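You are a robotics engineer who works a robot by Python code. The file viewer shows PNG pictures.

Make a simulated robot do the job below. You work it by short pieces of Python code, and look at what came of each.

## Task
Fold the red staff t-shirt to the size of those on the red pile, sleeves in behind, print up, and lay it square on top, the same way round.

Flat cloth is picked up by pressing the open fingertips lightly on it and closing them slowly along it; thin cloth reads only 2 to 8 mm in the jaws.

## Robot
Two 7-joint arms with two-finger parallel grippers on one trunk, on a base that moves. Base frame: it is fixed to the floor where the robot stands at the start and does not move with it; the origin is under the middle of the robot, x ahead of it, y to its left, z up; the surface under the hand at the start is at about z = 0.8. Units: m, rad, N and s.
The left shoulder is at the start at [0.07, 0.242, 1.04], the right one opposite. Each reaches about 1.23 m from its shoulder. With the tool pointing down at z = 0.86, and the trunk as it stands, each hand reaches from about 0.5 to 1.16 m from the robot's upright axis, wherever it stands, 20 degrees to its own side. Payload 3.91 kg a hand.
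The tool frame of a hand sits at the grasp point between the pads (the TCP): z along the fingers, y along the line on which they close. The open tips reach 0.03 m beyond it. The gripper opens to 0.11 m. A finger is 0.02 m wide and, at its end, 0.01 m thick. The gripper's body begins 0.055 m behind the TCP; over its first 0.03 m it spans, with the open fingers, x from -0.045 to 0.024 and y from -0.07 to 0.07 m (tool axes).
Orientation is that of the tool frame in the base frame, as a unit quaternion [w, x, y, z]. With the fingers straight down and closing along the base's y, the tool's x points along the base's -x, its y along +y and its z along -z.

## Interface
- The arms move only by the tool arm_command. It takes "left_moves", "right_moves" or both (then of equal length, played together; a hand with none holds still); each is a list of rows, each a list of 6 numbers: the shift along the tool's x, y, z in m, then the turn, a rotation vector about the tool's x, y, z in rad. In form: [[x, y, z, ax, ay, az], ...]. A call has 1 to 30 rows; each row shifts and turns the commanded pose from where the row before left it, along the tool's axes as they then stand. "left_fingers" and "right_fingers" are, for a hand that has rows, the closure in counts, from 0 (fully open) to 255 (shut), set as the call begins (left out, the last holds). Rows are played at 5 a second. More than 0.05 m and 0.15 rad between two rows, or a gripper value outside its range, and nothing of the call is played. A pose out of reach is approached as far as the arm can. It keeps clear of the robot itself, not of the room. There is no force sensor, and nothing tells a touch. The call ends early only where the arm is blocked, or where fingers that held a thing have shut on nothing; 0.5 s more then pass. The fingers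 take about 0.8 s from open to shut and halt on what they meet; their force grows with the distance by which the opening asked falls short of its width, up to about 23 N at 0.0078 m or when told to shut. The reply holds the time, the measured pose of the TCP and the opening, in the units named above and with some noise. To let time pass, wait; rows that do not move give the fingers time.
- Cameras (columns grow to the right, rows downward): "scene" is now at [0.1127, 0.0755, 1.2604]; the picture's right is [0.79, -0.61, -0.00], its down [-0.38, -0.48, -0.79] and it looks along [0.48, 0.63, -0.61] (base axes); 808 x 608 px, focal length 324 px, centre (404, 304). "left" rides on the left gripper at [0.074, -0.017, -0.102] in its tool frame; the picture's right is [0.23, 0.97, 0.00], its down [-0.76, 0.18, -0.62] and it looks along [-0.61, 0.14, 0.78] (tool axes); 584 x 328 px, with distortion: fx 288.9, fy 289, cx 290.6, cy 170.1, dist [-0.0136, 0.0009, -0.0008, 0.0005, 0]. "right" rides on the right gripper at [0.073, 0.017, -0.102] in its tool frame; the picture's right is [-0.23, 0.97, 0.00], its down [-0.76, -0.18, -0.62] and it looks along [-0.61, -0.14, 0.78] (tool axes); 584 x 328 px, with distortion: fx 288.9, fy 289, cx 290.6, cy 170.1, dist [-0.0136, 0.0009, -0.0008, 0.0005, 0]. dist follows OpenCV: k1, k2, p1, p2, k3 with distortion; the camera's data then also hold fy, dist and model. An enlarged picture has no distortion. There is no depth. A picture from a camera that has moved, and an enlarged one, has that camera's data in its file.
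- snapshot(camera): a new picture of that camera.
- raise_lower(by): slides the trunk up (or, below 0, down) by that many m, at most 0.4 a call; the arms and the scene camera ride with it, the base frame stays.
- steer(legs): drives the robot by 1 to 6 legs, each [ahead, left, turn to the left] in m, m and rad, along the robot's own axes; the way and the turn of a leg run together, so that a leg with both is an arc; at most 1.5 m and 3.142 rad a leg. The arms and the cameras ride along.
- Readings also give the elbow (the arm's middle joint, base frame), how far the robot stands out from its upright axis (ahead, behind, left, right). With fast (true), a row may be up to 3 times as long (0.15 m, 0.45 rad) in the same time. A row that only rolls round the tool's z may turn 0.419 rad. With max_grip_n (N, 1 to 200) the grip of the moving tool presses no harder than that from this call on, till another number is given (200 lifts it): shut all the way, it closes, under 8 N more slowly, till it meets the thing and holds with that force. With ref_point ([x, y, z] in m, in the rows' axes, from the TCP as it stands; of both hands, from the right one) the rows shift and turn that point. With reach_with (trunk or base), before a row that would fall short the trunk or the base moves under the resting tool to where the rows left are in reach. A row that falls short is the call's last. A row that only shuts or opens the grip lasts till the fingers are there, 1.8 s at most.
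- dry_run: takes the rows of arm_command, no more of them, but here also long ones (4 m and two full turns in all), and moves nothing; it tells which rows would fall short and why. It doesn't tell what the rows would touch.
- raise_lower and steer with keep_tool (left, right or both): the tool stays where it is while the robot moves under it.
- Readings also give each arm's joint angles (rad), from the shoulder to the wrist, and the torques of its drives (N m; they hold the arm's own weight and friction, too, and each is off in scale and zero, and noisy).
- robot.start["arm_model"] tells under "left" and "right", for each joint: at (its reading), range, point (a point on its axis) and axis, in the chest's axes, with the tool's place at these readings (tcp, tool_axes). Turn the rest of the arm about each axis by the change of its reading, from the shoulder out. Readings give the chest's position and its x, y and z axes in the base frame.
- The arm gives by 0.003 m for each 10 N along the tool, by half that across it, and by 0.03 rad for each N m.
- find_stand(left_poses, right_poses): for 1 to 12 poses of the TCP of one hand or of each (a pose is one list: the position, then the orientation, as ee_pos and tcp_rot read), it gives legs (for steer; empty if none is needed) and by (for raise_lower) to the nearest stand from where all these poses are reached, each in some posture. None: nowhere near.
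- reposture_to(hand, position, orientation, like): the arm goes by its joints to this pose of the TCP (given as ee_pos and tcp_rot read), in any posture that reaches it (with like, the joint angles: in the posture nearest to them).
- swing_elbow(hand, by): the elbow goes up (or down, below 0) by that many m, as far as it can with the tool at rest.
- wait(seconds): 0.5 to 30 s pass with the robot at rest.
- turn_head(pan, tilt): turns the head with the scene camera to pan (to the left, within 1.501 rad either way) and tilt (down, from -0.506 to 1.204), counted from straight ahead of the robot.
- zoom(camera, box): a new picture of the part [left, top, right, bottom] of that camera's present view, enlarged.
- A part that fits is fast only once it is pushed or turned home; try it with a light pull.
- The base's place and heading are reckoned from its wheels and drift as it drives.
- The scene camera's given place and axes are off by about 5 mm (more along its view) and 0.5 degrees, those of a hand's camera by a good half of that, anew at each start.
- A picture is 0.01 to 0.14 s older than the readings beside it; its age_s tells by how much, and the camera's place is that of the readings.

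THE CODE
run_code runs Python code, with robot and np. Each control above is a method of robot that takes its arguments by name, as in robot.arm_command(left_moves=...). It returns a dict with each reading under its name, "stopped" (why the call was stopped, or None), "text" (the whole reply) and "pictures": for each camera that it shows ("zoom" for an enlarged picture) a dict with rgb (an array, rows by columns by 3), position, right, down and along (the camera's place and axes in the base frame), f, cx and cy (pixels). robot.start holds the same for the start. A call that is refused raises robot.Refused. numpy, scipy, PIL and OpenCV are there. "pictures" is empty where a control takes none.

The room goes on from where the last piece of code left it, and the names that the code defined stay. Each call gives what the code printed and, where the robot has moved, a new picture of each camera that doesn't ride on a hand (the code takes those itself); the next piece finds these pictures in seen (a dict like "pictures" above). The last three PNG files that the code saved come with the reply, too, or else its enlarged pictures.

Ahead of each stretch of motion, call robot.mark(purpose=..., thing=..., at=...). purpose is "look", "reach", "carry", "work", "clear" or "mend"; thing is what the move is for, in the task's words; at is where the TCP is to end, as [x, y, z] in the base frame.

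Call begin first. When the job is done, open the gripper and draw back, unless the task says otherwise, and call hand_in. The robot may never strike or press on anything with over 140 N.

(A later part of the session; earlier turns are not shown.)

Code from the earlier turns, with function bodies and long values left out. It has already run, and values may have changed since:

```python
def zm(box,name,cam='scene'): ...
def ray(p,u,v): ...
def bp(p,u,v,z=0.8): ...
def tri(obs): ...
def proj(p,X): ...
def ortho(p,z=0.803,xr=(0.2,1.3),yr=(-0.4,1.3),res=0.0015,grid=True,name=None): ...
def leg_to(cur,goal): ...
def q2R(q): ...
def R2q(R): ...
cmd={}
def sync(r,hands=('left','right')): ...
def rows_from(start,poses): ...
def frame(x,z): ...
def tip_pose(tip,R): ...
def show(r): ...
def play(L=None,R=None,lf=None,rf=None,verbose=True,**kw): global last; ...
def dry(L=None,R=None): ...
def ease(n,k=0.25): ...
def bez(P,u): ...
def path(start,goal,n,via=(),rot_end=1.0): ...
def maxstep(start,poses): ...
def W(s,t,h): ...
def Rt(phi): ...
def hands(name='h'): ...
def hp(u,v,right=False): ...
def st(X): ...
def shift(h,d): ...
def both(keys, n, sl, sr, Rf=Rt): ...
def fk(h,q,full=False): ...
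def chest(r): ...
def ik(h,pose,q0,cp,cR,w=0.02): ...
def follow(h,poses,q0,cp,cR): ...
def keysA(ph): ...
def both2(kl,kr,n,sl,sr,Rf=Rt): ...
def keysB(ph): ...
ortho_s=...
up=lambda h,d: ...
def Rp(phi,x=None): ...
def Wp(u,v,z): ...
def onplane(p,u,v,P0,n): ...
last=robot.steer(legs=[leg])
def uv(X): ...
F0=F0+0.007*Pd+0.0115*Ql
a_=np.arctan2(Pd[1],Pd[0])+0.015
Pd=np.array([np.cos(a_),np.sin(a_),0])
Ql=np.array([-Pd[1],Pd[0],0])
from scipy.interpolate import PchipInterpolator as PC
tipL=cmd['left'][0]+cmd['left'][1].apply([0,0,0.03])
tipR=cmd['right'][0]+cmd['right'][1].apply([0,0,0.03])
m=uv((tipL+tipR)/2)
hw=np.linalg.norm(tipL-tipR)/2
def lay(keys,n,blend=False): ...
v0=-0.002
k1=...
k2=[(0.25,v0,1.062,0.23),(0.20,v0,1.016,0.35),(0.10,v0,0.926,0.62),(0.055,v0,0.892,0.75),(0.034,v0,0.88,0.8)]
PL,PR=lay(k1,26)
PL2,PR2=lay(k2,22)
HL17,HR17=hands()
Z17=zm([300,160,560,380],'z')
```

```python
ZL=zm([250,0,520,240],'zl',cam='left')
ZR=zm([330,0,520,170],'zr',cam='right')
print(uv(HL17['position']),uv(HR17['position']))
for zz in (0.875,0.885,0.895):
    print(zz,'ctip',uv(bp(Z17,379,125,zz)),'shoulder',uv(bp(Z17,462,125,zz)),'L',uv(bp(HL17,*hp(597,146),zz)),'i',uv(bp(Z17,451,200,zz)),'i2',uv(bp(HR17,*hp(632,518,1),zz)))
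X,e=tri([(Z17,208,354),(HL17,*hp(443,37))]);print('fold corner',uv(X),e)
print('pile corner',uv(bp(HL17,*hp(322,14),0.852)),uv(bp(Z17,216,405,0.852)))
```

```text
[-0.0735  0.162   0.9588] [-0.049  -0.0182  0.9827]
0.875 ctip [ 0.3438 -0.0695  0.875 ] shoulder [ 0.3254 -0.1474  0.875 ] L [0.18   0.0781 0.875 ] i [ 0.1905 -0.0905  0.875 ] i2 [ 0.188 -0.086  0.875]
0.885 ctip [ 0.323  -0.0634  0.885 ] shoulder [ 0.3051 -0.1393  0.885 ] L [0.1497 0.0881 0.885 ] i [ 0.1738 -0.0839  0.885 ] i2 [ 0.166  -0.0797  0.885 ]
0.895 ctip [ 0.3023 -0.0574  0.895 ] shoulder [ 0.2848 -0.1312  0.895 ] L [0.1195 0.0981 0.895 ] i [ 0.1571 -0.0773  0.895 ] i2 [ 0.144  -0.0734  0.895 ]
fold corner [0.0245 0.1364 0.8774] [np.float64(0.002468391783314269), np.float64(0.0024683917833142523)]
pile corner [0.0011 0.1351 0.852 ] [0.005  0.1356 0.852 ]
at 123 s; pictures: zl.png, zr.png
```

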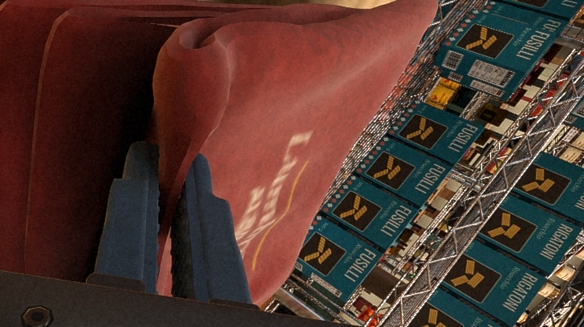

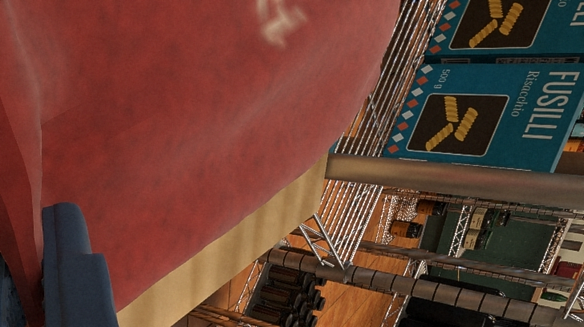

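```python
PL,PR=lay([(0.034,v0,0.88,0.8),(0.027,v0+0.001,0.879,0.8),(0.020,v0+0.001,0.879,0.8)],5)
k3=[(0.020,v0+0.001,0.882,0.8),(0.005,v0+0.001,0.885,0.78),(-0.03,v0+0.001,0.895,0.6),(-0.052,v0+0.001,0.93,0.35),(-0.055,v0+0.001,0.99,0.1)]
PL3,PR3=lay(k3,14)
t_=robot.dry_run(left_moves=rows_from(cmd['left'],PL+PL3),right_moves=rows_from(cmd['right'],PR+PR3))['text'];print(t_)
if 'every row' in t_:
    r=play(PL,PR)
    HL18,HR18=hands()
    Z18=zm([300,160,560,380],'z')
```

```text
every row is in reach
t 128.1 stopped None
left [0.806  0.1353 0.8996] tip [0.8236 0.1476 0.8787] w 0.0072 err mm [ 0.6  0.  -0.3] rot [0.004 0.005 0.001]
   q [2.121, 0.361, -2.084, 2.363, 1.037, -1.456, 0.675] tau [42.52, 0.42, 11.02, -3.03, -0.39, -0.55, 0.0] elbow [0.5721, 0.47, 1.295]
right [ 0.9088 -0.0138  0.8996] tip [ 0.9266 -0.0016  0.8788] w 0.0076 err mm [ 0.7 -0.  -0.3] rot [ 0.002 -0.002 -0.001]
   q [1.908, 0.995, -1.951, 2.464, -2.358, 1.206, -0.075] tau [31.42, -12.31, 17.2, 1.29, -0.66, -0.28, -0.11] elbow [0.889, -0.573, 1.134]
at 130 s; pictures: scene, h.png, z.png
```

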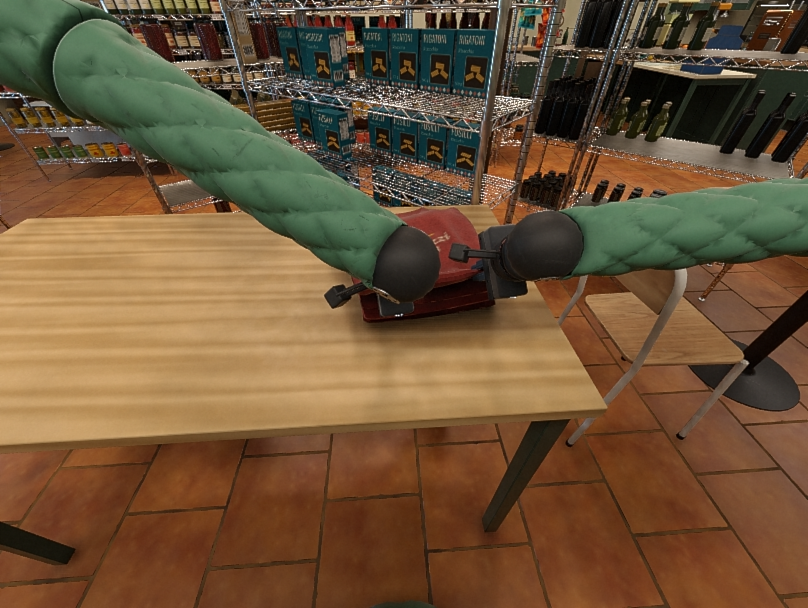

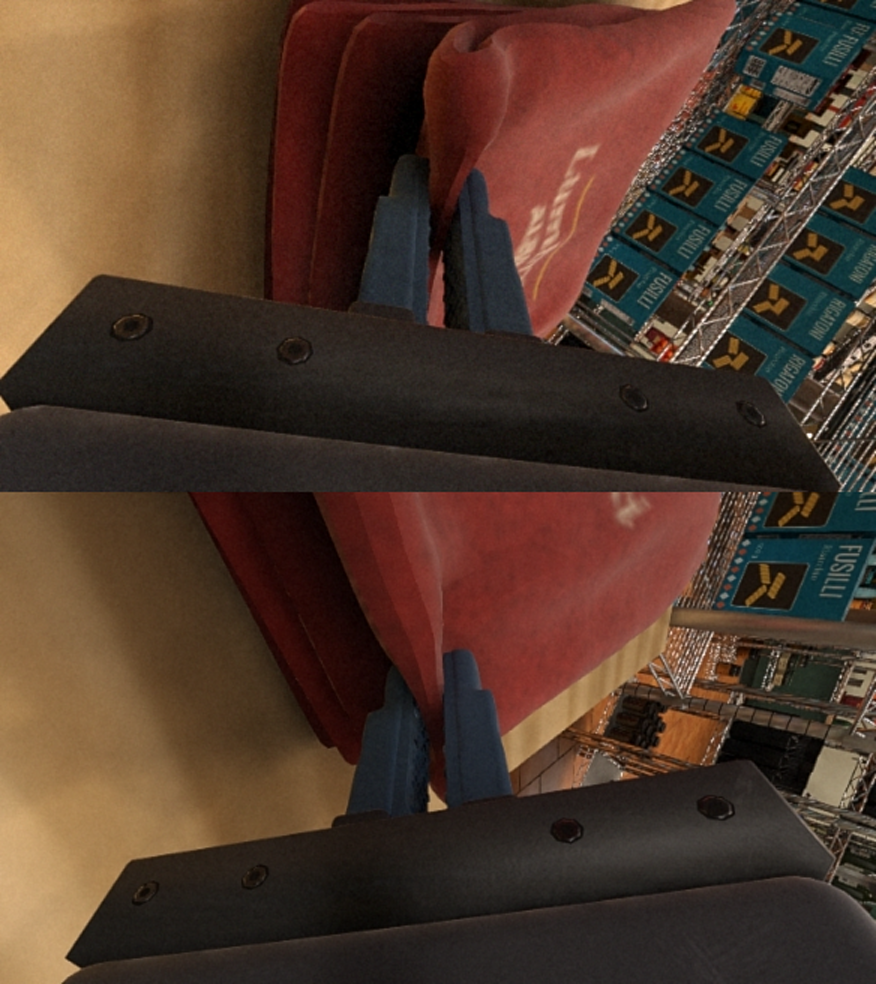

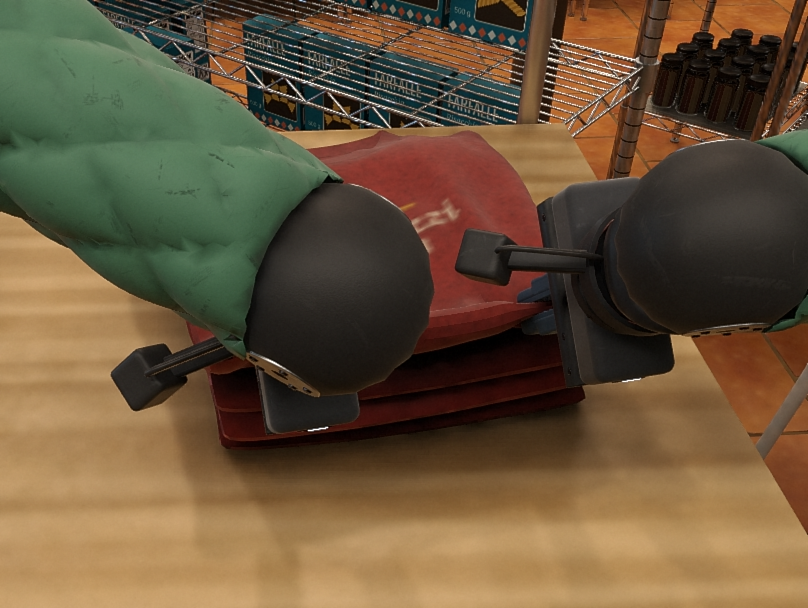

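```python
K=np.array([(0.020,0.0,0.882,0.8),(0.005,0.0,0.885,0.78),(-0.03,0.0,0.895,0.6),(-0.052,0.004,0.93,0.35),(-0.05,0.04,1.0,0.1),(-0.02,0.12,1.1,0.0)])
d=np.r_[0,np.cumsum(np.linalg.norm(np.diff(K,axis=0)*[1,1,1,0.3],axis=1)*[2.5,1.8,1.2,0.8,0.7])];Q=PC(d/d[-1],K)(np.clip(ease(19),0,1))
PL=[tip_pose(Wp(0.02,-0.001+hw,0.881),Rp(0.8)),tip_pose(Wp(0.02,-0.001+hw,0.882),Rp(0.8))]+[tip_pose(Wp(u,-0.001+hw+v,z),Rp(f)) for u,v,z,f in Q]
PR=[tip_pose(Wp(0.02,-0.001-hw,0.881),Rp(0.8)),tip_pose(Wp(0.02,-0.001-hw,0.882),Rp(0.8))]+[tip_pose(Wp(u,-0.001-hw-v,z),Rp(f)) for u,v,z,f in Q]
print(maxstep(cmd['left'],PL))
t_=robot.dry_run(left_moves=rows_from(cmd['left'],PL),right_moves=rows_from(cmd['right'],PR))['text'];print(t_)
if 'every row' in t_:
    robot.mark(purpose='clear',thing='red staff t-shirt (let go on the red pile)',at=[float(v) for v in PR[-1][0]])
    r=play(PL[:14],PR[:14],lf=175,rf=175,verbose=False)
    r=play(PL[14:],PR[14:],lf=0,rf=0)
    HL19,HR19=hands()
    Z19=zm([320,180,530,340],'z')
    ortho_s(Z19,z=0.878,sr=(-0.2,0.2),tr=(-0.08,0.42),res=0.0006,O=F0,a=Ql,b=Pd);
```

```text
(np.float64(0.035), np.float64(0.091))
every row is in reach
t 135.6 stopped None
left [0.722  0.2234 1.13  ] tip [0.7219 0.2234 1.1   ] w 0.11 err mm [-0.1 -0.2 -0. ] rot [ 0.001  0.002 -0.002]
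   q [2.239, 0.775, -1.721, 2.135, 2.136, -1.597, -0.063] tau [38.17, -9.13, 12.59, -9.1, 0.17, -0.16, 0.15] elbow [0.38, 0.593, 1.291]
right [ 0.961  -0.1236  1.1297] tip [ 0.9611 -0.1234  1.0997] w 0.1096 err mm [ 0.  -0.5 -0.3] rot [ 0.007 -0.004  0.003]
   q [2.246, 1.025, -1.812, 2.011, -1.124, 1.723, -0.771] tau [31.99, -20.36, 19.5, -4.68, 0.16, -0.31, -0.13] elbow [0.837, -0.606, 1.228]
at 136 s; pictures: scene, h.png, z.png, o.png
```

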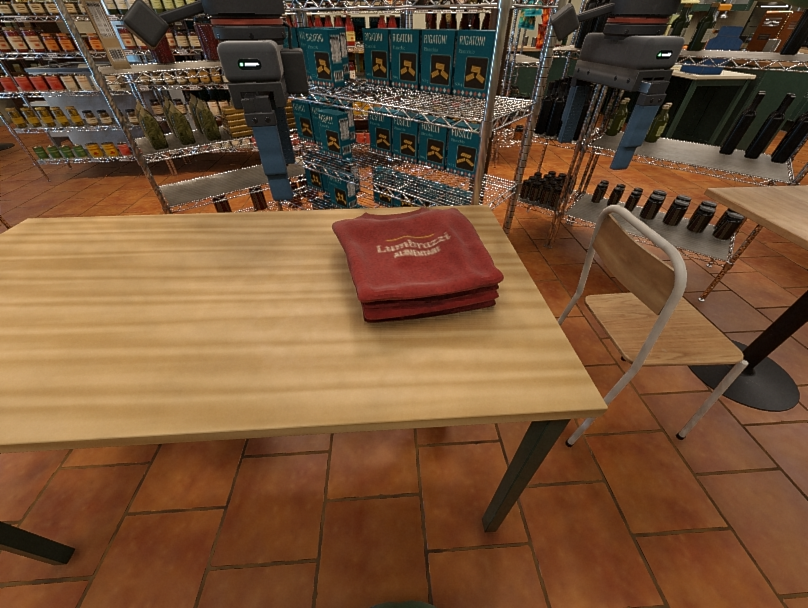

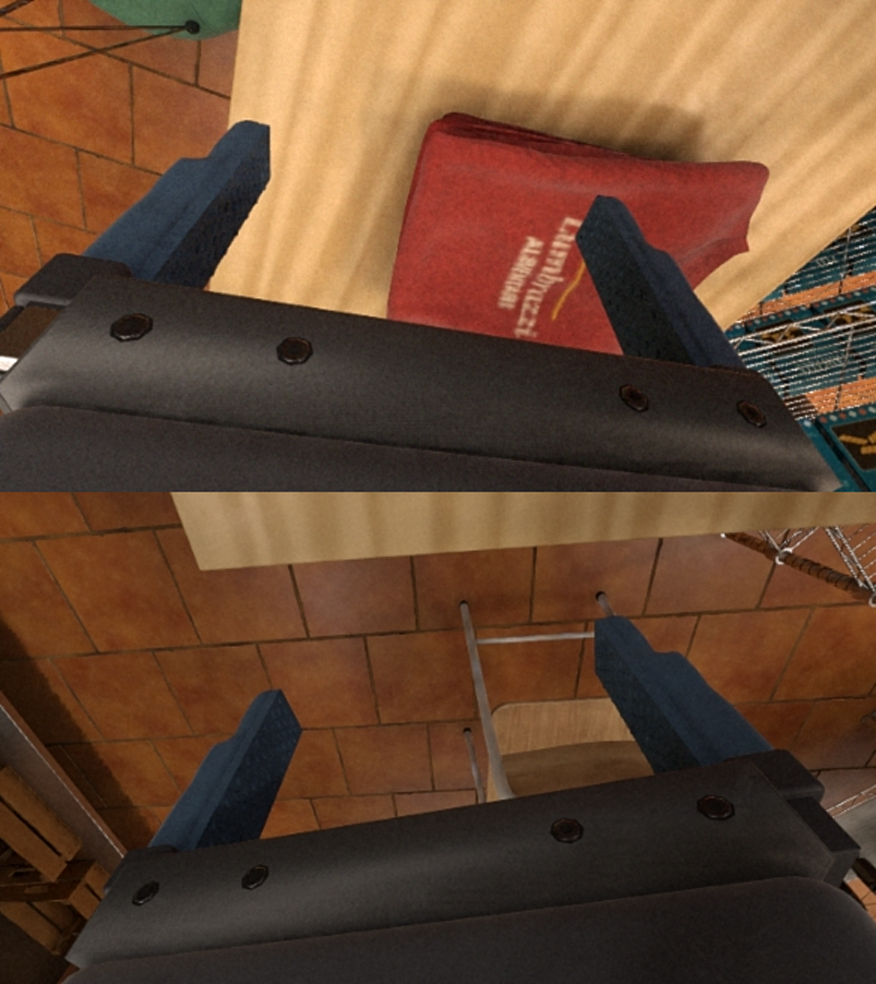

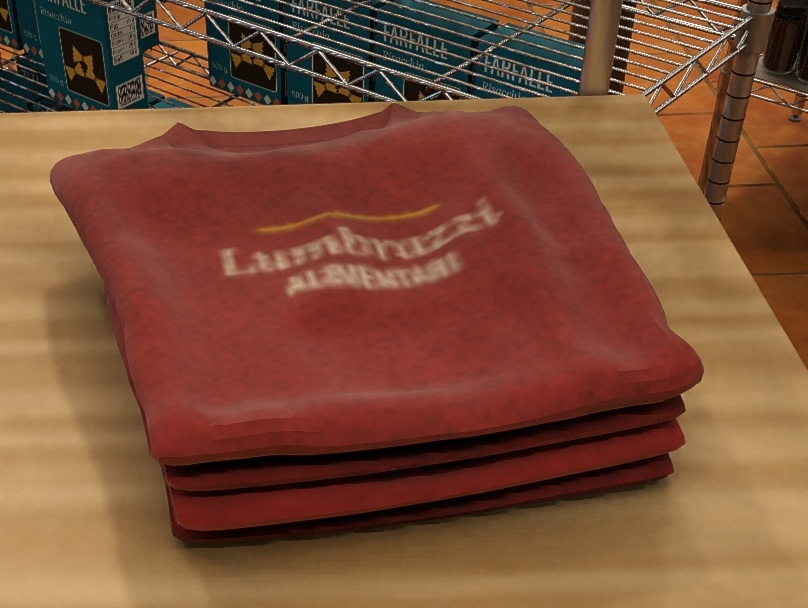

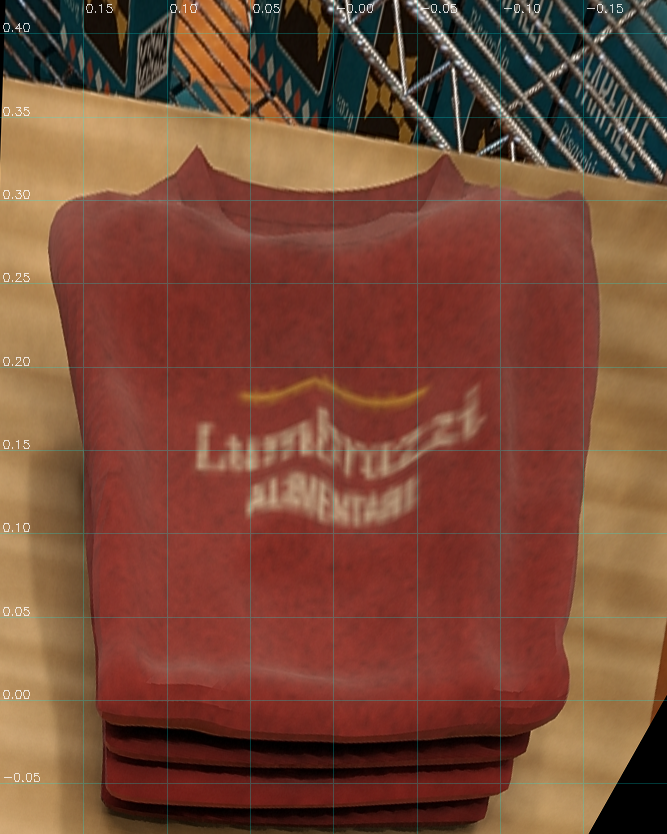

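```python
ZL2=zm([240,50,540,230],'zl',cam='left')
for n,obs in dict(cl=[(Z19,180,123),(HL19,*hp(749,251))],L=[(Z19,225,252),(HL19,*hp(582,220))],shl=[(Z19,55,168),(HL19,*hp(766,167))],nl=[(Z19,152,452),(HL19,*hp(432,124))],y=[(Z19,257,231),(HL19,*hp(584,262))],y2=[(Z19,438,207),(HL19,*hp(553,319))]).items():
    X,e=tri(obs);print(n,uv(X),np.round(e,4))
ortho_s(HL19,z=0.87,sr=(-0.2,0.25),tr=(-0.08,0.42),res=0.0006,O=F0,a=Ql,b=Pd);
Z20=zm([325,195,405,255],'z')
```

```text
cl [0.358  0.079  0.8635] [0.0016 0.0016]
L [0.1555 0.0823 0.88  ] [0.0036 0.0036]
shl [0.3053 0.1695 0.8663] [0.0029 0.0029]
nl [-0.0091  0.1444  0.8816] [0.0032 0.0032]
y [0.1656 0.0546 0.8931] [0.0067 0.0067]
y2 [ 0.1824 -0.0543  0.8779] [0.0012 0.0012]
at 136 s; pictures: zl.png, o.png, z.png
```

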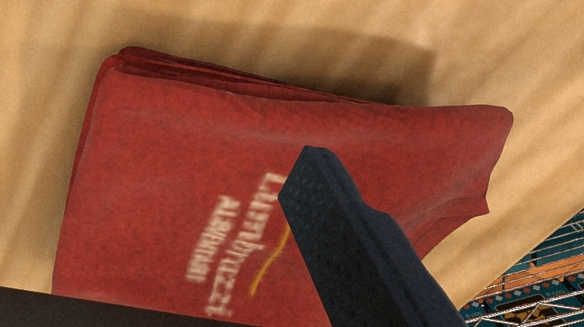

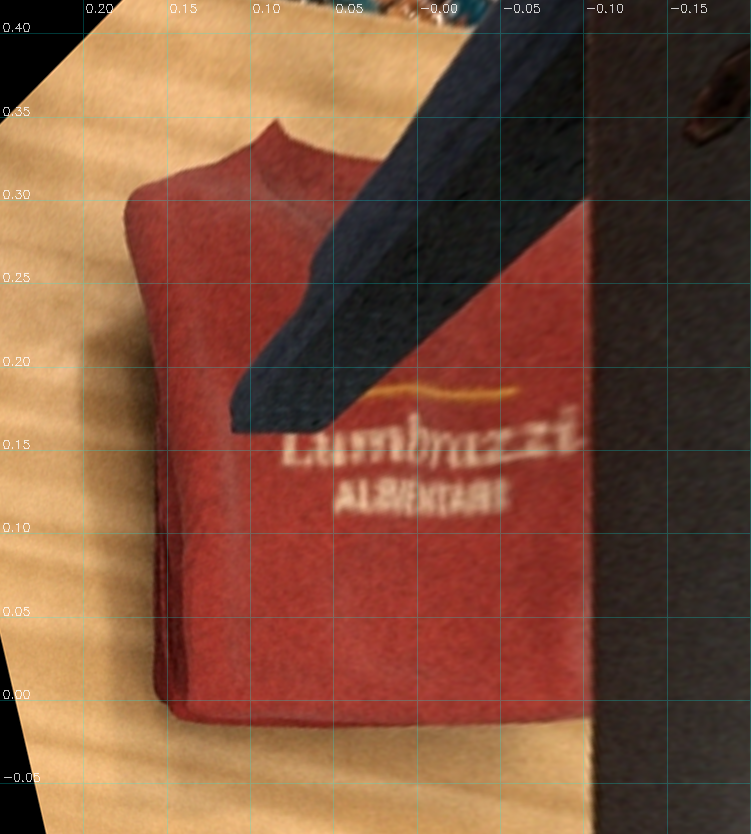

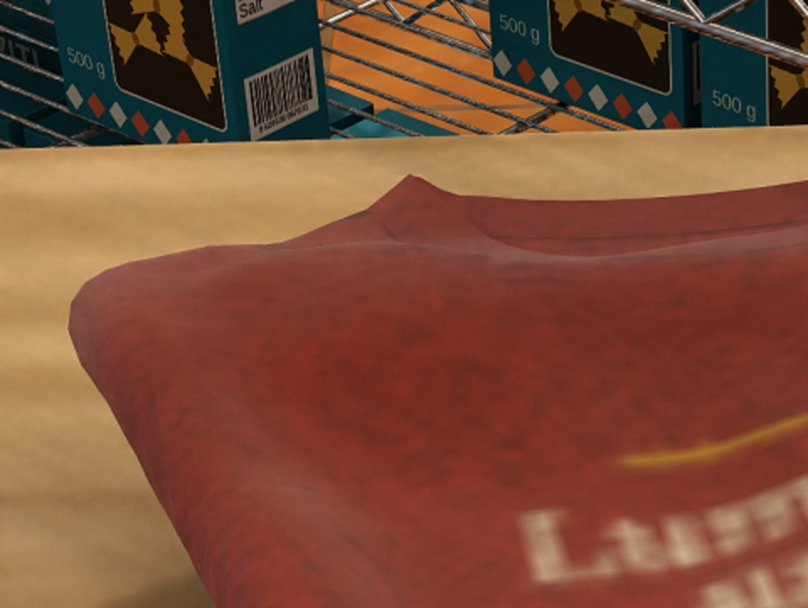

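```python
sync(last)
gl=tip_pose(Wp(0.255,0.205,0.885),Rp(0));gr=tip_pose(Wp(0.255,-0.195,0.885),Rp(0))
PL=path(cmd['left'],gl,14,via=[gl[0]+[0,0,0.14]]);PR=path(cmd['right'],gr,14,via=[gr[0]+[0,0,0.14]])
t_=robot.dry_run(left_moves=rows_from(cmd['left'],PL),right_moves=rows_from(cmd['right'],PR))['text'];print(t_,maxstep(cmd['left'],PL))
if 'every row' in t_:
    robot.mark(purpose='mend',thing='red staff t-shirt (tuck the spread shoulders in to the size of the pile)',at=[float(v) for v in Wp(0.255,-0.135,0.895)])
    r=play(PL,PR,lf=116,rf=116)
    HL21,HR21=hands()
    Z21=zm([300,170,530,340],'z')
```

```text
every row is in reach (np.float64(0.0326), np.float64(0.0))
t 138.8 stopped None
left [0.9512 0.3769 0.9157] tip [0.9513 0.377  0.8857] w 0.0598 err mm [0.1 1.  0.7] rot [ 0.004 -0.002 -0.002]
   q [1.904, 0.658, -1.899, 1.672, 1.808, -1.424, -0.438] tau [51.82, -3.59, 16.85, -3.61, -0.03, -0.03, 0.03] elbow [0.493, 0.59, 1.176]
right [1.1779 0.0454 0.9138] tip [1.1778 0.0451 0.8838] w 0.0601 err mm [-0.2 -1.1 -1.2] rot [-0.012  0.004 -0.   ]
   q [1.887, 0.658, -1.922, 1.475, -1.318, 1.449, -0.993] tau [51.55, -8.42, 19.63, -1.76, 0.18, -0.28, -0.19] elbow [0.945, -0.403, 1.167]
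at 139 s; pictures: scene, h.png, z.png
```

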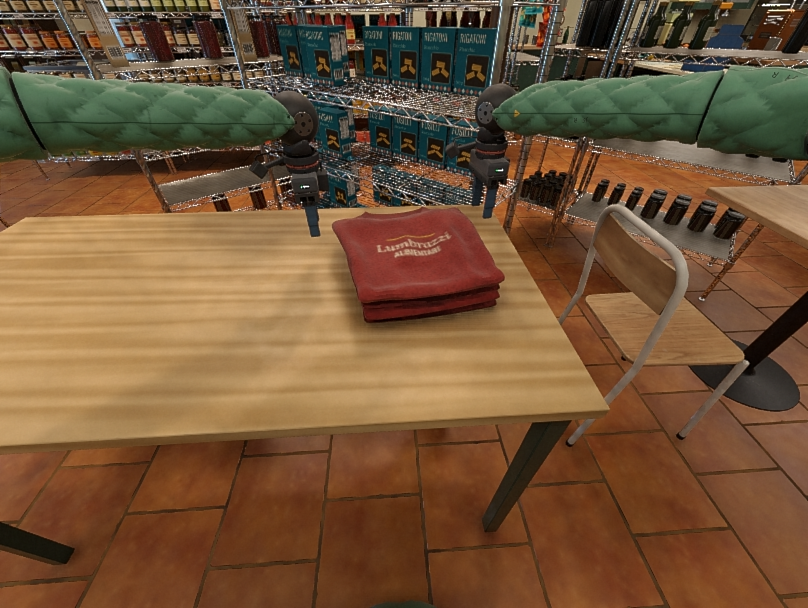

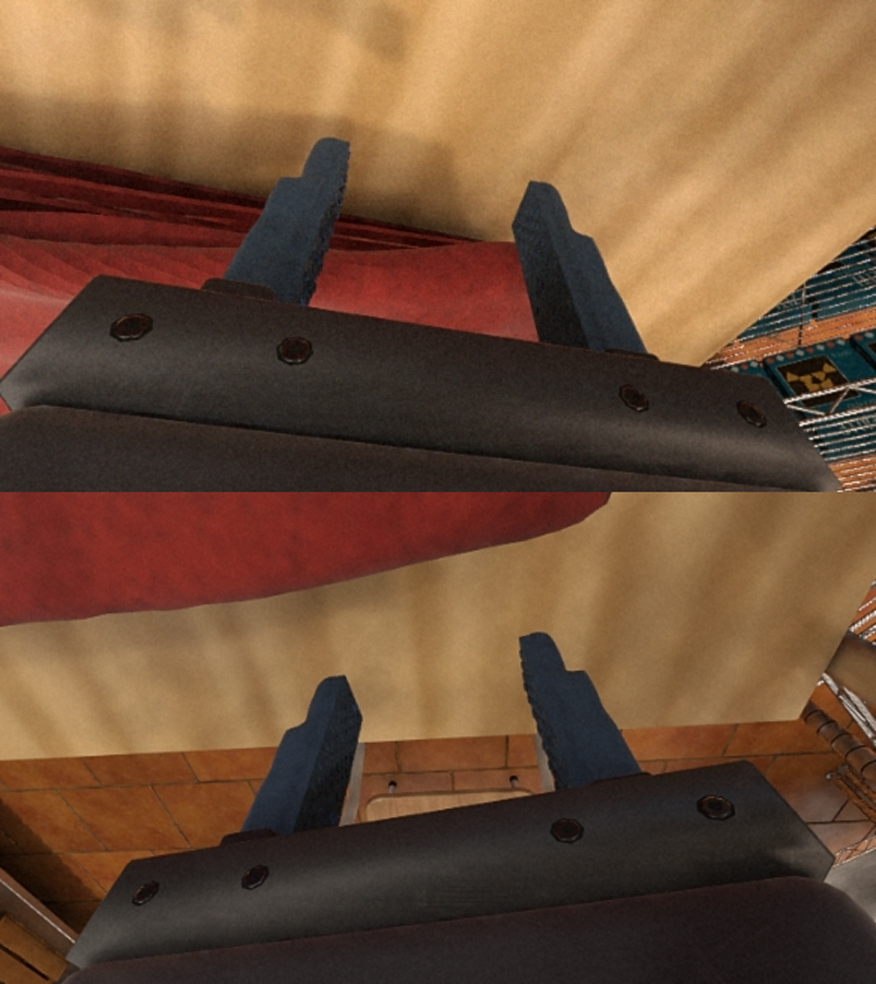

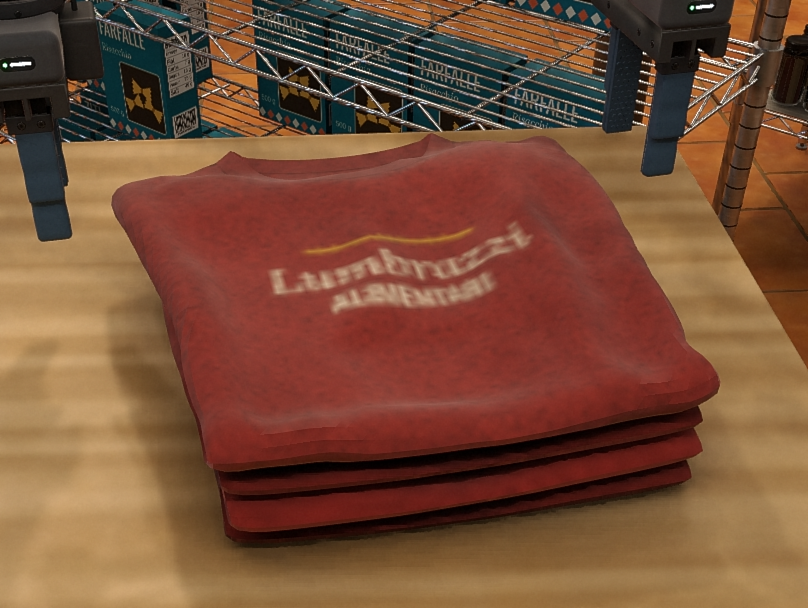

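```python
for zz in (0.86,0.87,0.88):
    print(zz)
    print(' R hand',[uv(bp(HR21,*hp(u,v,1),zz))[:2].round(3).tolist() for u,v in [(5,625),(150,609),(250,598),(400,566),(560,530),(610,497)]])
    print(' R scene',[uv(bp(Z21,u,v,zz))[:2].round(3).tolist() for u,v in [(719,385),(686,338),(662,290),(632,238),(600,187),(560,146)]])
    print(' L hand',[uv(bp(HL21,*hp(u,v),zz))[:2].round(3).tolist() for u,v in [(5,235),(200,248),(335,251),(430,245),(512,241)]])
    print(' L scene',[uv(bp(Z21,u,v,zz))[:2].round(3).tolist() for u,v in [(205,450),(183,370),(160,295),(135,248),(112,205)]])
ZL3=zm([0,80,380,210],'zl',cam='left')
```

```text
0.86
 R hand [[0.096, -0.148], [0.155, -0.156], [0.193, -0.161], [0.249, -0.162], [0.303, -0.163], [0.319, -0.157]]
 R scene [[0.016, -0.152], [0.063, -0.153], [0.116, -0.161], [0.18, -0.168], [0.252, -0.174], [0.321, -0.169]]
 L hand [[0.075, 0.126], [0.16, 0.138], [0.221, 0.15], [0.262, 0.163], [0.298, 0.174]]
 L scene [[0.026, 0.14], [0.1, 0.144], [0.182, 0.149], [0.243, 0.16], [0.305, 0.171]]
0.87
 R hand [[0.108, -0.146], [0.162, -0.154], [0.198, -0.158], [0.25, -0.16], [0.301, -0.16], [0.316, -0.155]]
 R scene [[0.005, -0.144], [0.051, -0.145], [0.101, -0.153], [0.164, -0.16], [0.235, -0.166], [0.301, -0.16]]
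 L hand [[0.085, 0.136], [0.165, 0.147], [0.222, 0.158], [0.261, 0.171], [0.294, 0.18]]
 L scene [[0.014, 0.141], [0.086, 0.144], [0.166, 0.15], [0.225, 0.16], [0.286, 0.171]]
0.88
 R hand [[0.119, -0.145], [0.17, -0.151], [0.203, -0.155], [0.252, -0.157], [0.299, -0.158], [0.313, -0.152]]
 R scene [[-0.007, -0.136], [0.038, -0.137], [0.087, -0.145], [0.148, -0.151], [0.217, -0.157], [0.282, -0.152]]
 L hand [[0.095, 0.146], [0.17, 0.156], [0.223, 0.167], [0.259, 0.178], [0.29, 0.187]]
 L scene [[0.002, 0.141], [0.072, 0.145], [0.15, 0.15], [0.208, 0.16], [0.267, 0.171]]
at 139 s; pictures: zl.png
```

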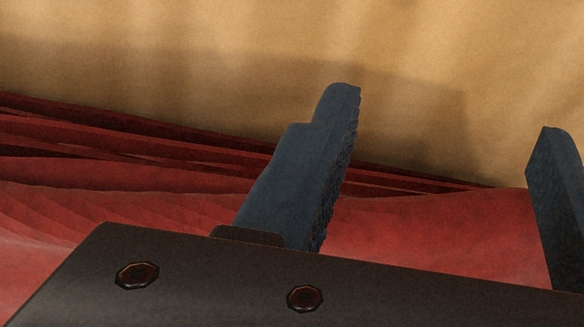

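```python
sync(last)
def side(kl,kr,n):
    KL=np.array(kl,float);KR=np.array(kr,float);d=np.r_[0,np.cumsum(np.linalg.norm(np.diff(KL,axis=0),axis=1)+np.linalg.norm(np.diff(KR,axis=0),axis=1))];e=np.clip(ease(n),0,1)
    return [tip_pose(Wp(*q),Rp(0)) for q in PC(d/d[-1],KL)(e)],[tip_pose(Wp(*q),Rp(0)) for q in PC(d/d[-1],KR)(e)]
PL,PR=side([(0.255,0.205,0.885),(0.255,0.198,0.856),(0.255,0.183,0.849),(0.255,0.158,0.858),(0.255,0.145,0.863)],
           [(0.255,-0.195,0.884),(0.255,-0.188,0.868),(0.255,-0.175,0.863),(0.255,-0.155,0.863),(0.255,-0.143,0.864)],14)
r=play(PL,PR)
HL22,HR22=hands()
Z22=zm([300,170,530,340],'z')
```

```text
t 142.0 stopped None
left [0.9848 0.3269 0.8927] tip [0.9848 0.3268 0.8627] w 0.0598 err mm [-0.4  0.4 -0.3] rot [-0.004  0.     0.004]
   q [1.866, 0.562, -1.892, 1.625, 1.806, -1.393, -0.386] tau [54.81, -2.73, 16.3, -3.75, 0.17, 0.07, 0.02] elbow [0.54, 0.562, 1.168]
right [1.1489 0.09   0.8939] tip [1.149  0.09   0.8639] w 0.06 err mm [ 0.3  0.6 -0.1] rot [-0.001 -0.002 -0.   ]
   q [1.857, 0.607, -1.909, 1.503, -1.333, 1.412, -0.913] tau [50.99, -7.47, 20.88, -1.66, 0.37, -0.5, -0.1] elbow [0.952, -0.375, 1.16]
at 144 s; pictures: scene, h.png, z.png
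```

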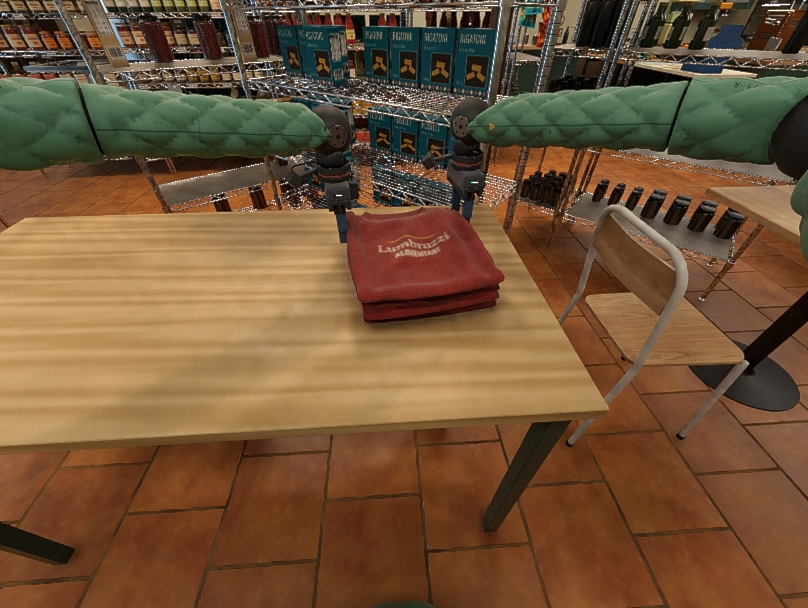

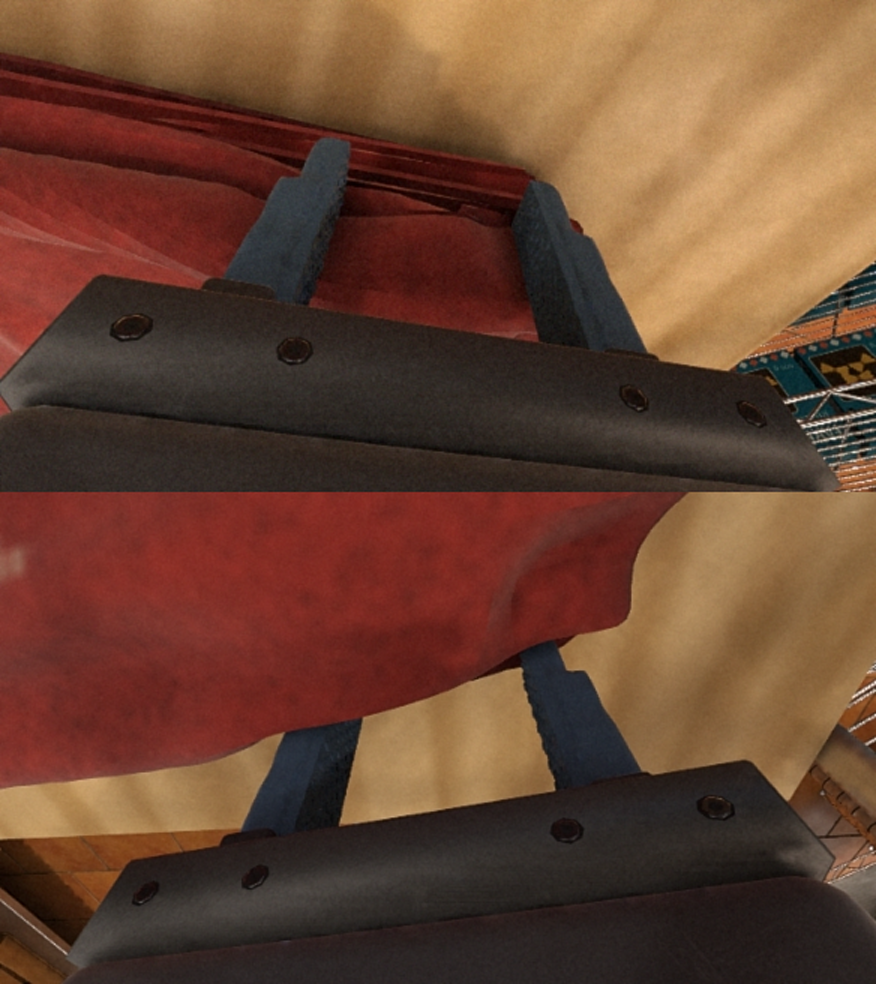

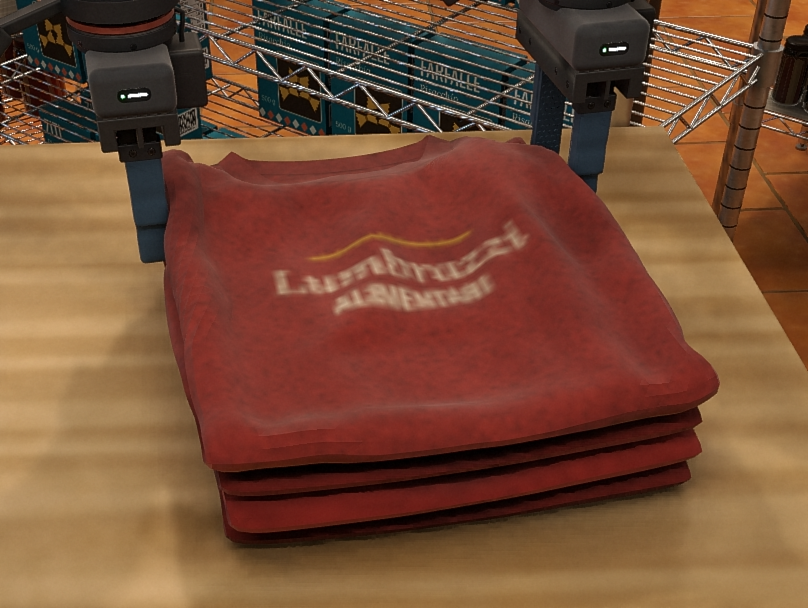

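```python
PL,PR=side([(0.255,0.145,0.863),(0.255,0.131,0.865)],[(0.255,-0.143,0.864),(0.255,-0.130,0.865)],5)
r=play(PL,PR)
HL23,HR23=hands('h0')
PL,PR=side([(0.255,0.131,0.865),(0.255,0.15,0.863),(0.255,0.19,0.866)],[(0.255,-0.130,0.865),(0.255,-0.15,0.863),(0.255,-0.188,0.866)],10)
r=play(PL,PR)
HL24,HR24=hands()
Z24=zm([300,170,530,340],'z')
```

```text
t 148.7 stopped None
left [0.9934 0.3154 0.895 ] tip [0.9934 0.3153 0.865 ] w 0.0598 err mm [0.3 0.4 0. ] rot [-0.004  0.     0.004]
   q [1.861, 0.539, -1.883, 1.607, 1.808, -1.398, -0.377] tau [55.57, -2.34, 16.15, -3.43, 0.04, 0.0, 0.13] elbow [0.55, 0.554, 1.168]
right [1.142  0.1    0.8946] tip [1.1421 0.1    0.8646] w 0.06 err mm [ 0.8 -0.1 -0.4] rot [-0.001 -0.002 -0.   ]
   q [1.857, 0.595, -1.904, 1.506, -1.333, 1.412, -0.895] tau [50.78, -8.02, 20.96, -1.77, 0.31, -0.49, -0.11] elbow [0.952, -0.368, 1.161]
t 152.3 stopped None
left [0.9593 0.3638 0.8955] tip [0.9593 0.3637 0.8655] w 0.0598 err mm [-0.3  0.2 -0.5] rot [-0.004  0.     0.004]
   q [1.874, 0.637, -1.895, 1.665, 1.796, -1.403, -0.417] tau [54.17, -3.45, 16.54, -3.22, 0.02, -0.16, 0.05] elbow [0.506, 0.585, 1.165]
right [1.1745 0.0521 0.8952] tip [1.1745 0.0522 0.8652] w 0.0601 err mm [ 0.4 -0.2 -0.8] rot [ 0.002 -0.001 -0.   ]
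   q [1.864, 0.656, -1.92, 1.485, -1.333, 1.419, -0.977] tau [51.23, -8.64, 20.79, -2.02, 0.17, -0.42, -0.23] elbow [0.948, -0.401, 1.158]
at 152 s; pictures: scene, h0.png, h.png, z.png
```

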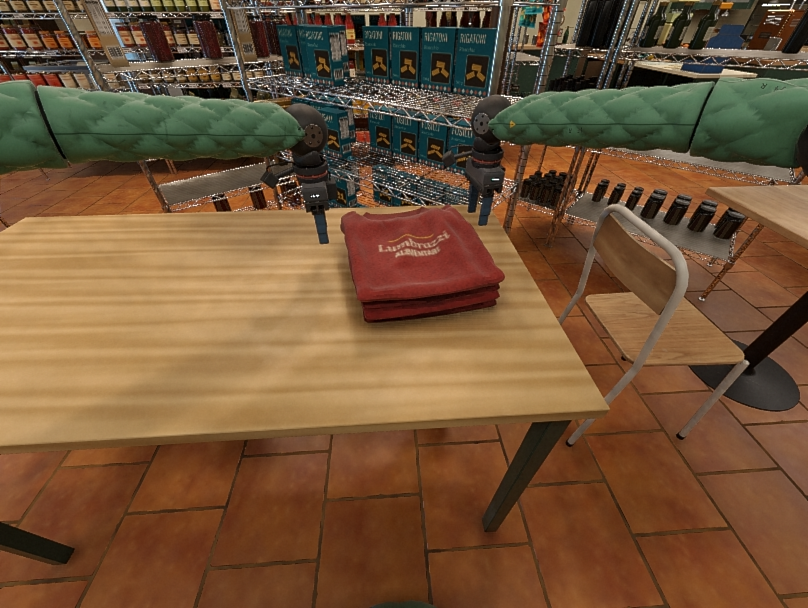

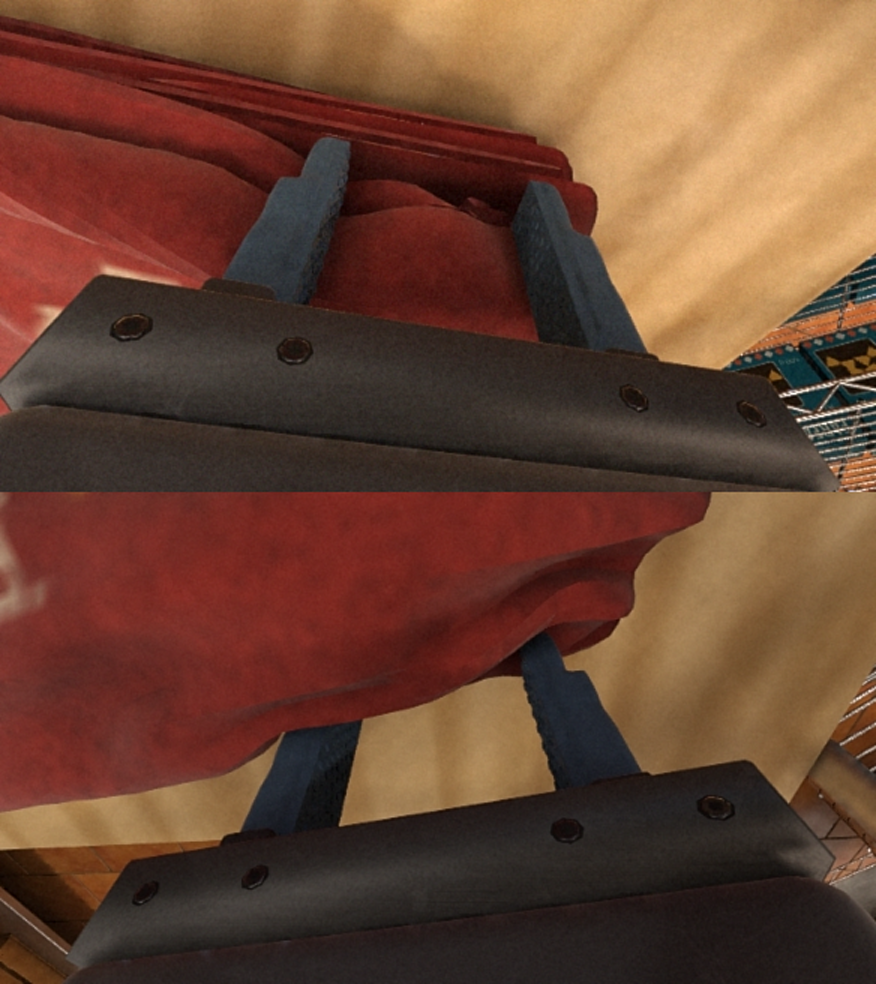

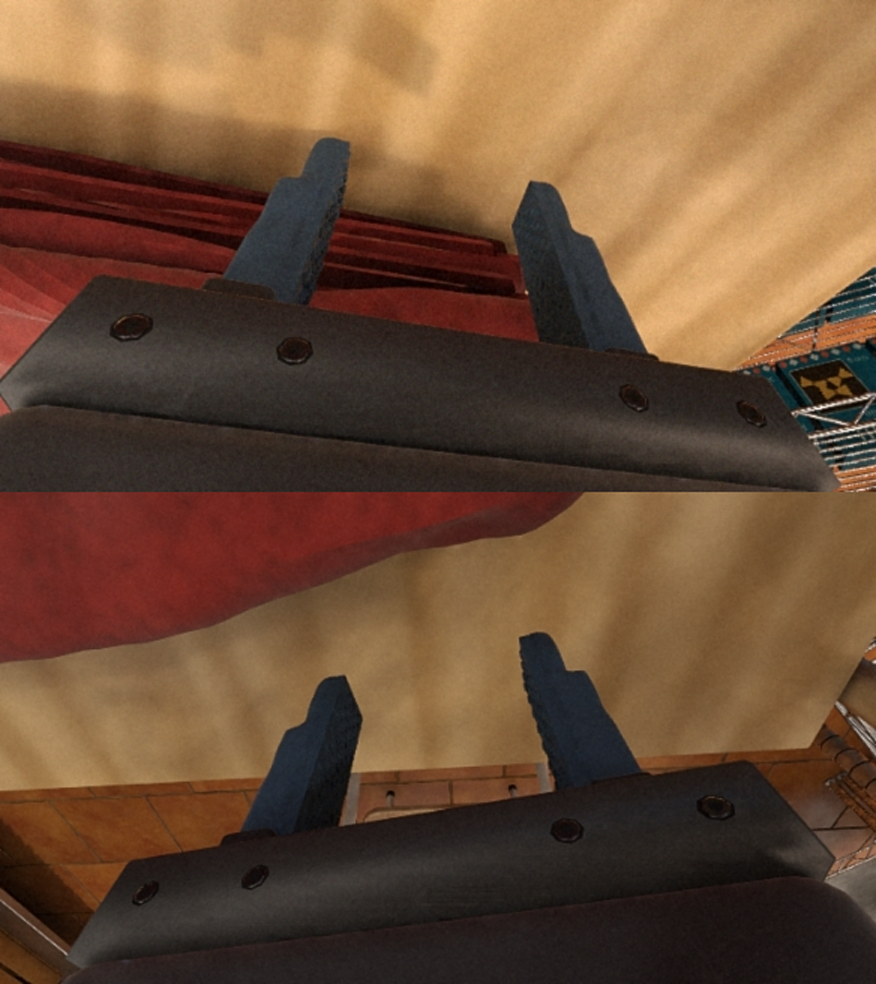

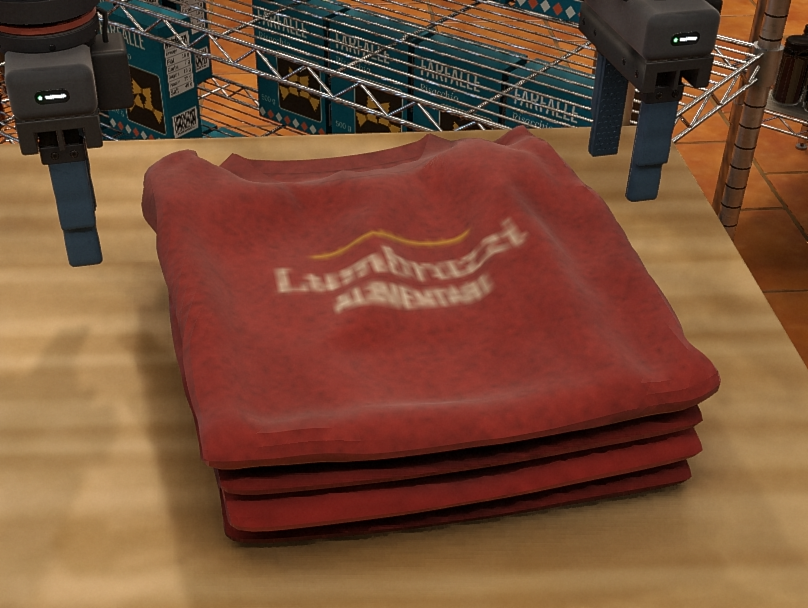

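```python
for zz in (0.865,0.875,0.885):
    print(zz)
    print(' R hand',[uv(bp(HR24,*hp(u,v,1),zz))[:2].round(3).tolist() for u,v in [(5,661),(160,640),(250,608),(400,553),(520,535),(583,494)]])
    print(' R scene',[uv(bp(Z24,u,v,zz))[:2].round(3).tolist() for u,v in [(719,385),(686,338),(662,287),(632,238),(605,198),(580,180),(545,142)]])
    print(' L hand',[uv(bp(HL24,*hp(u,v),zz))[:2].round(3).tolist() for u,v in [(5,245),(200,272),(320,290),(430,288),(522,295)]])
    print(' L scene',[uv(bp(Z24,u,v,zz))[:2].round(3).tolist() for u,v in [(202,450),(183,370),(169,295),(157,235),(142,205),(145,178)]])
Z25=zm([330,195,400,250],'z');Z26=zm([420,190,490,245],'z2')
```

```text
0.865
 R hand [[0.115, -0.147], [0.171, -0.152], [0.205, -0.15], [0.255, -0.145], [0.289, -0.148], [0.306, -0.142]]
 R scene [[0.01, -0.148], [0.057, -0.149], [0.111, -0.158], [0.172, -0.164], [0.227, -0.167], [0.256, -0.16], [0.32, -0.156]]
 L hand [[0.097, 0.128], [0.17, 0.131], [0.218, 0.133], [0.263, 0.144], [0.301, 0.149]]
 L scene [[0.02, 0.142], [0.092, 0.144], [0.172, 0.144], [0.247, 0.144], [0.291, 0.151], [0.33, 0.145]]
0.875
 R hand [[0.127, -0.144], [0.179, -0.15], [0.21, -0.147], [0.256, -0.142], [0.287, -0.145], [0.304, -0.14]]
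 R scene [[-0.001, -0.14], [0.044, -0.141], [0.097, -0.15], [0.156, -0.155], [0.21, -0.158], [0.238, -0.151], [0.3, -0.148]]
 L hand [[0.108, 0.138], [0.175, 0.142], [0.22, 0.143], [0.261, 0.154], [0.296, 0.158]]
 L scene [[0.008, 0.143], [0.079, 0.144], [0.156, 0.144], [0.23, 0.145], [0.272, 0.151], [0.31, 0.146]]
0.885
 R hand [[0.138, -0.142], [0.186, -0.147], [0.215, -0.144], [0.257, -0.14], [0.286, -0.143], [0.301, -0.138]]
 R scene [[-0.013, -0.132], [0.031, -0.133], [0.083, -0.142], [0.14, -0.147], [0.193, -0.15], [0.22, -0.143], [0.28, -0.139]]
 L hand [[0.118, 0.149], [0.18, 0.152], [0.221, 0.153], [0.259, 0.163], [0.292, 0.167]]
 L scene [[-0.004, 0.143], [0.065, 0.145], [0.141, 0.145], [0.212, 0.145], [0.253, 0.151], [0.29, 0.146]]
at 152 s; pictures: z.png, z2.png
```

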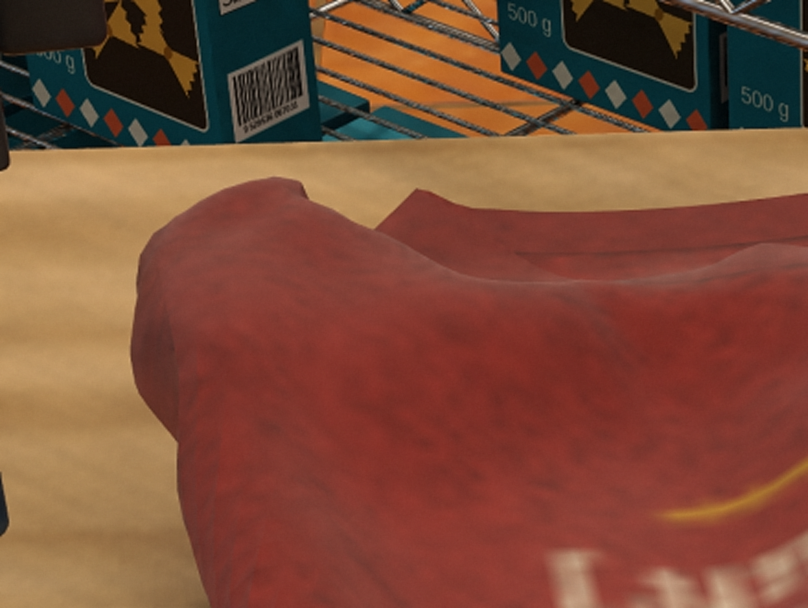

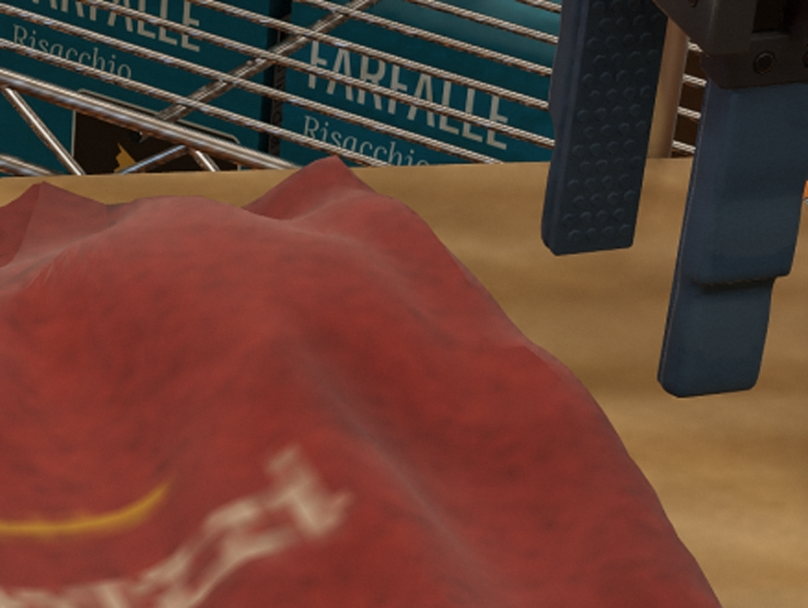

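```python
sync(last)
gl=tip_pose(Wp(0.08,0.23,1.10),Rp(0));gr=tip_pose(Wp(0.08,-0.23,1.10),Rp(0))
PL=path(cmd['left'],gl,13,via=[cmd['left'][0]+[0,0,0.14]+0.03*Ql]);PR=path(cmd['right'],gr,13,via=[cmd['right'][0]+[0,0,0.14]-0.03*Ql])
t_=robot.dry_run(left_moves=rows_from(cmd['left'],PL),right_moves=rows_from(cmd['right'],PR))['text'];print(t_)
if 'every row' in t_:
    robot.mark(purpose='clear',thing='red staff t-shirt (hands clear of the red pile)',at=[float(v) for v in gr[0]])
    r=play(PL,PR,lf=0,rf=0)
    robot.wait(seconds=2)
    HL27,HR27=hands()
    Z27=zm([320,180,530,340],'z')
    ortho_s(HL27,z=0.875,sr=(-0.2,0.25),tr=(-0.08,0.42),res=0.0006,O=F0,a=Ql,b=Pd);
```

```text
every row is in reach
t 155.4 stopped None
left [0.7935 0.2966 1.1304] tip [0.7934 0.2965 1.1004] w 0.1094 err mm [ 0.7 -0.6  0.4] rot [-0.004  0.002  0.004]
   q [2.189, 0.778, -1.761, 1.955, 2.061, -1.639, -0.237] tau [40.88, -8.44, 14.44, -7.49, 0.14, 0.0, 0.07] elbow [0.39, 0.599, 1.272]
right [ 1.0528 -0.0822  1.1303] tip [ 1.0527 -0.0822  1.1003] w 0.1099 err mm [-1.  -0.6  0.3] rot [0.001 0.002 0.003]
   q [2.175, 0.908, -1.822, 1.782, -1.173, 1.716, -0.894] tau [37.76, -18.82, 20.85, -4.78, 0.27, -0.37, -0.14] elbow [0.87, -0.548, 1.238]
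at 157 s; pictures: scene, h.png, z.png, o.png
```

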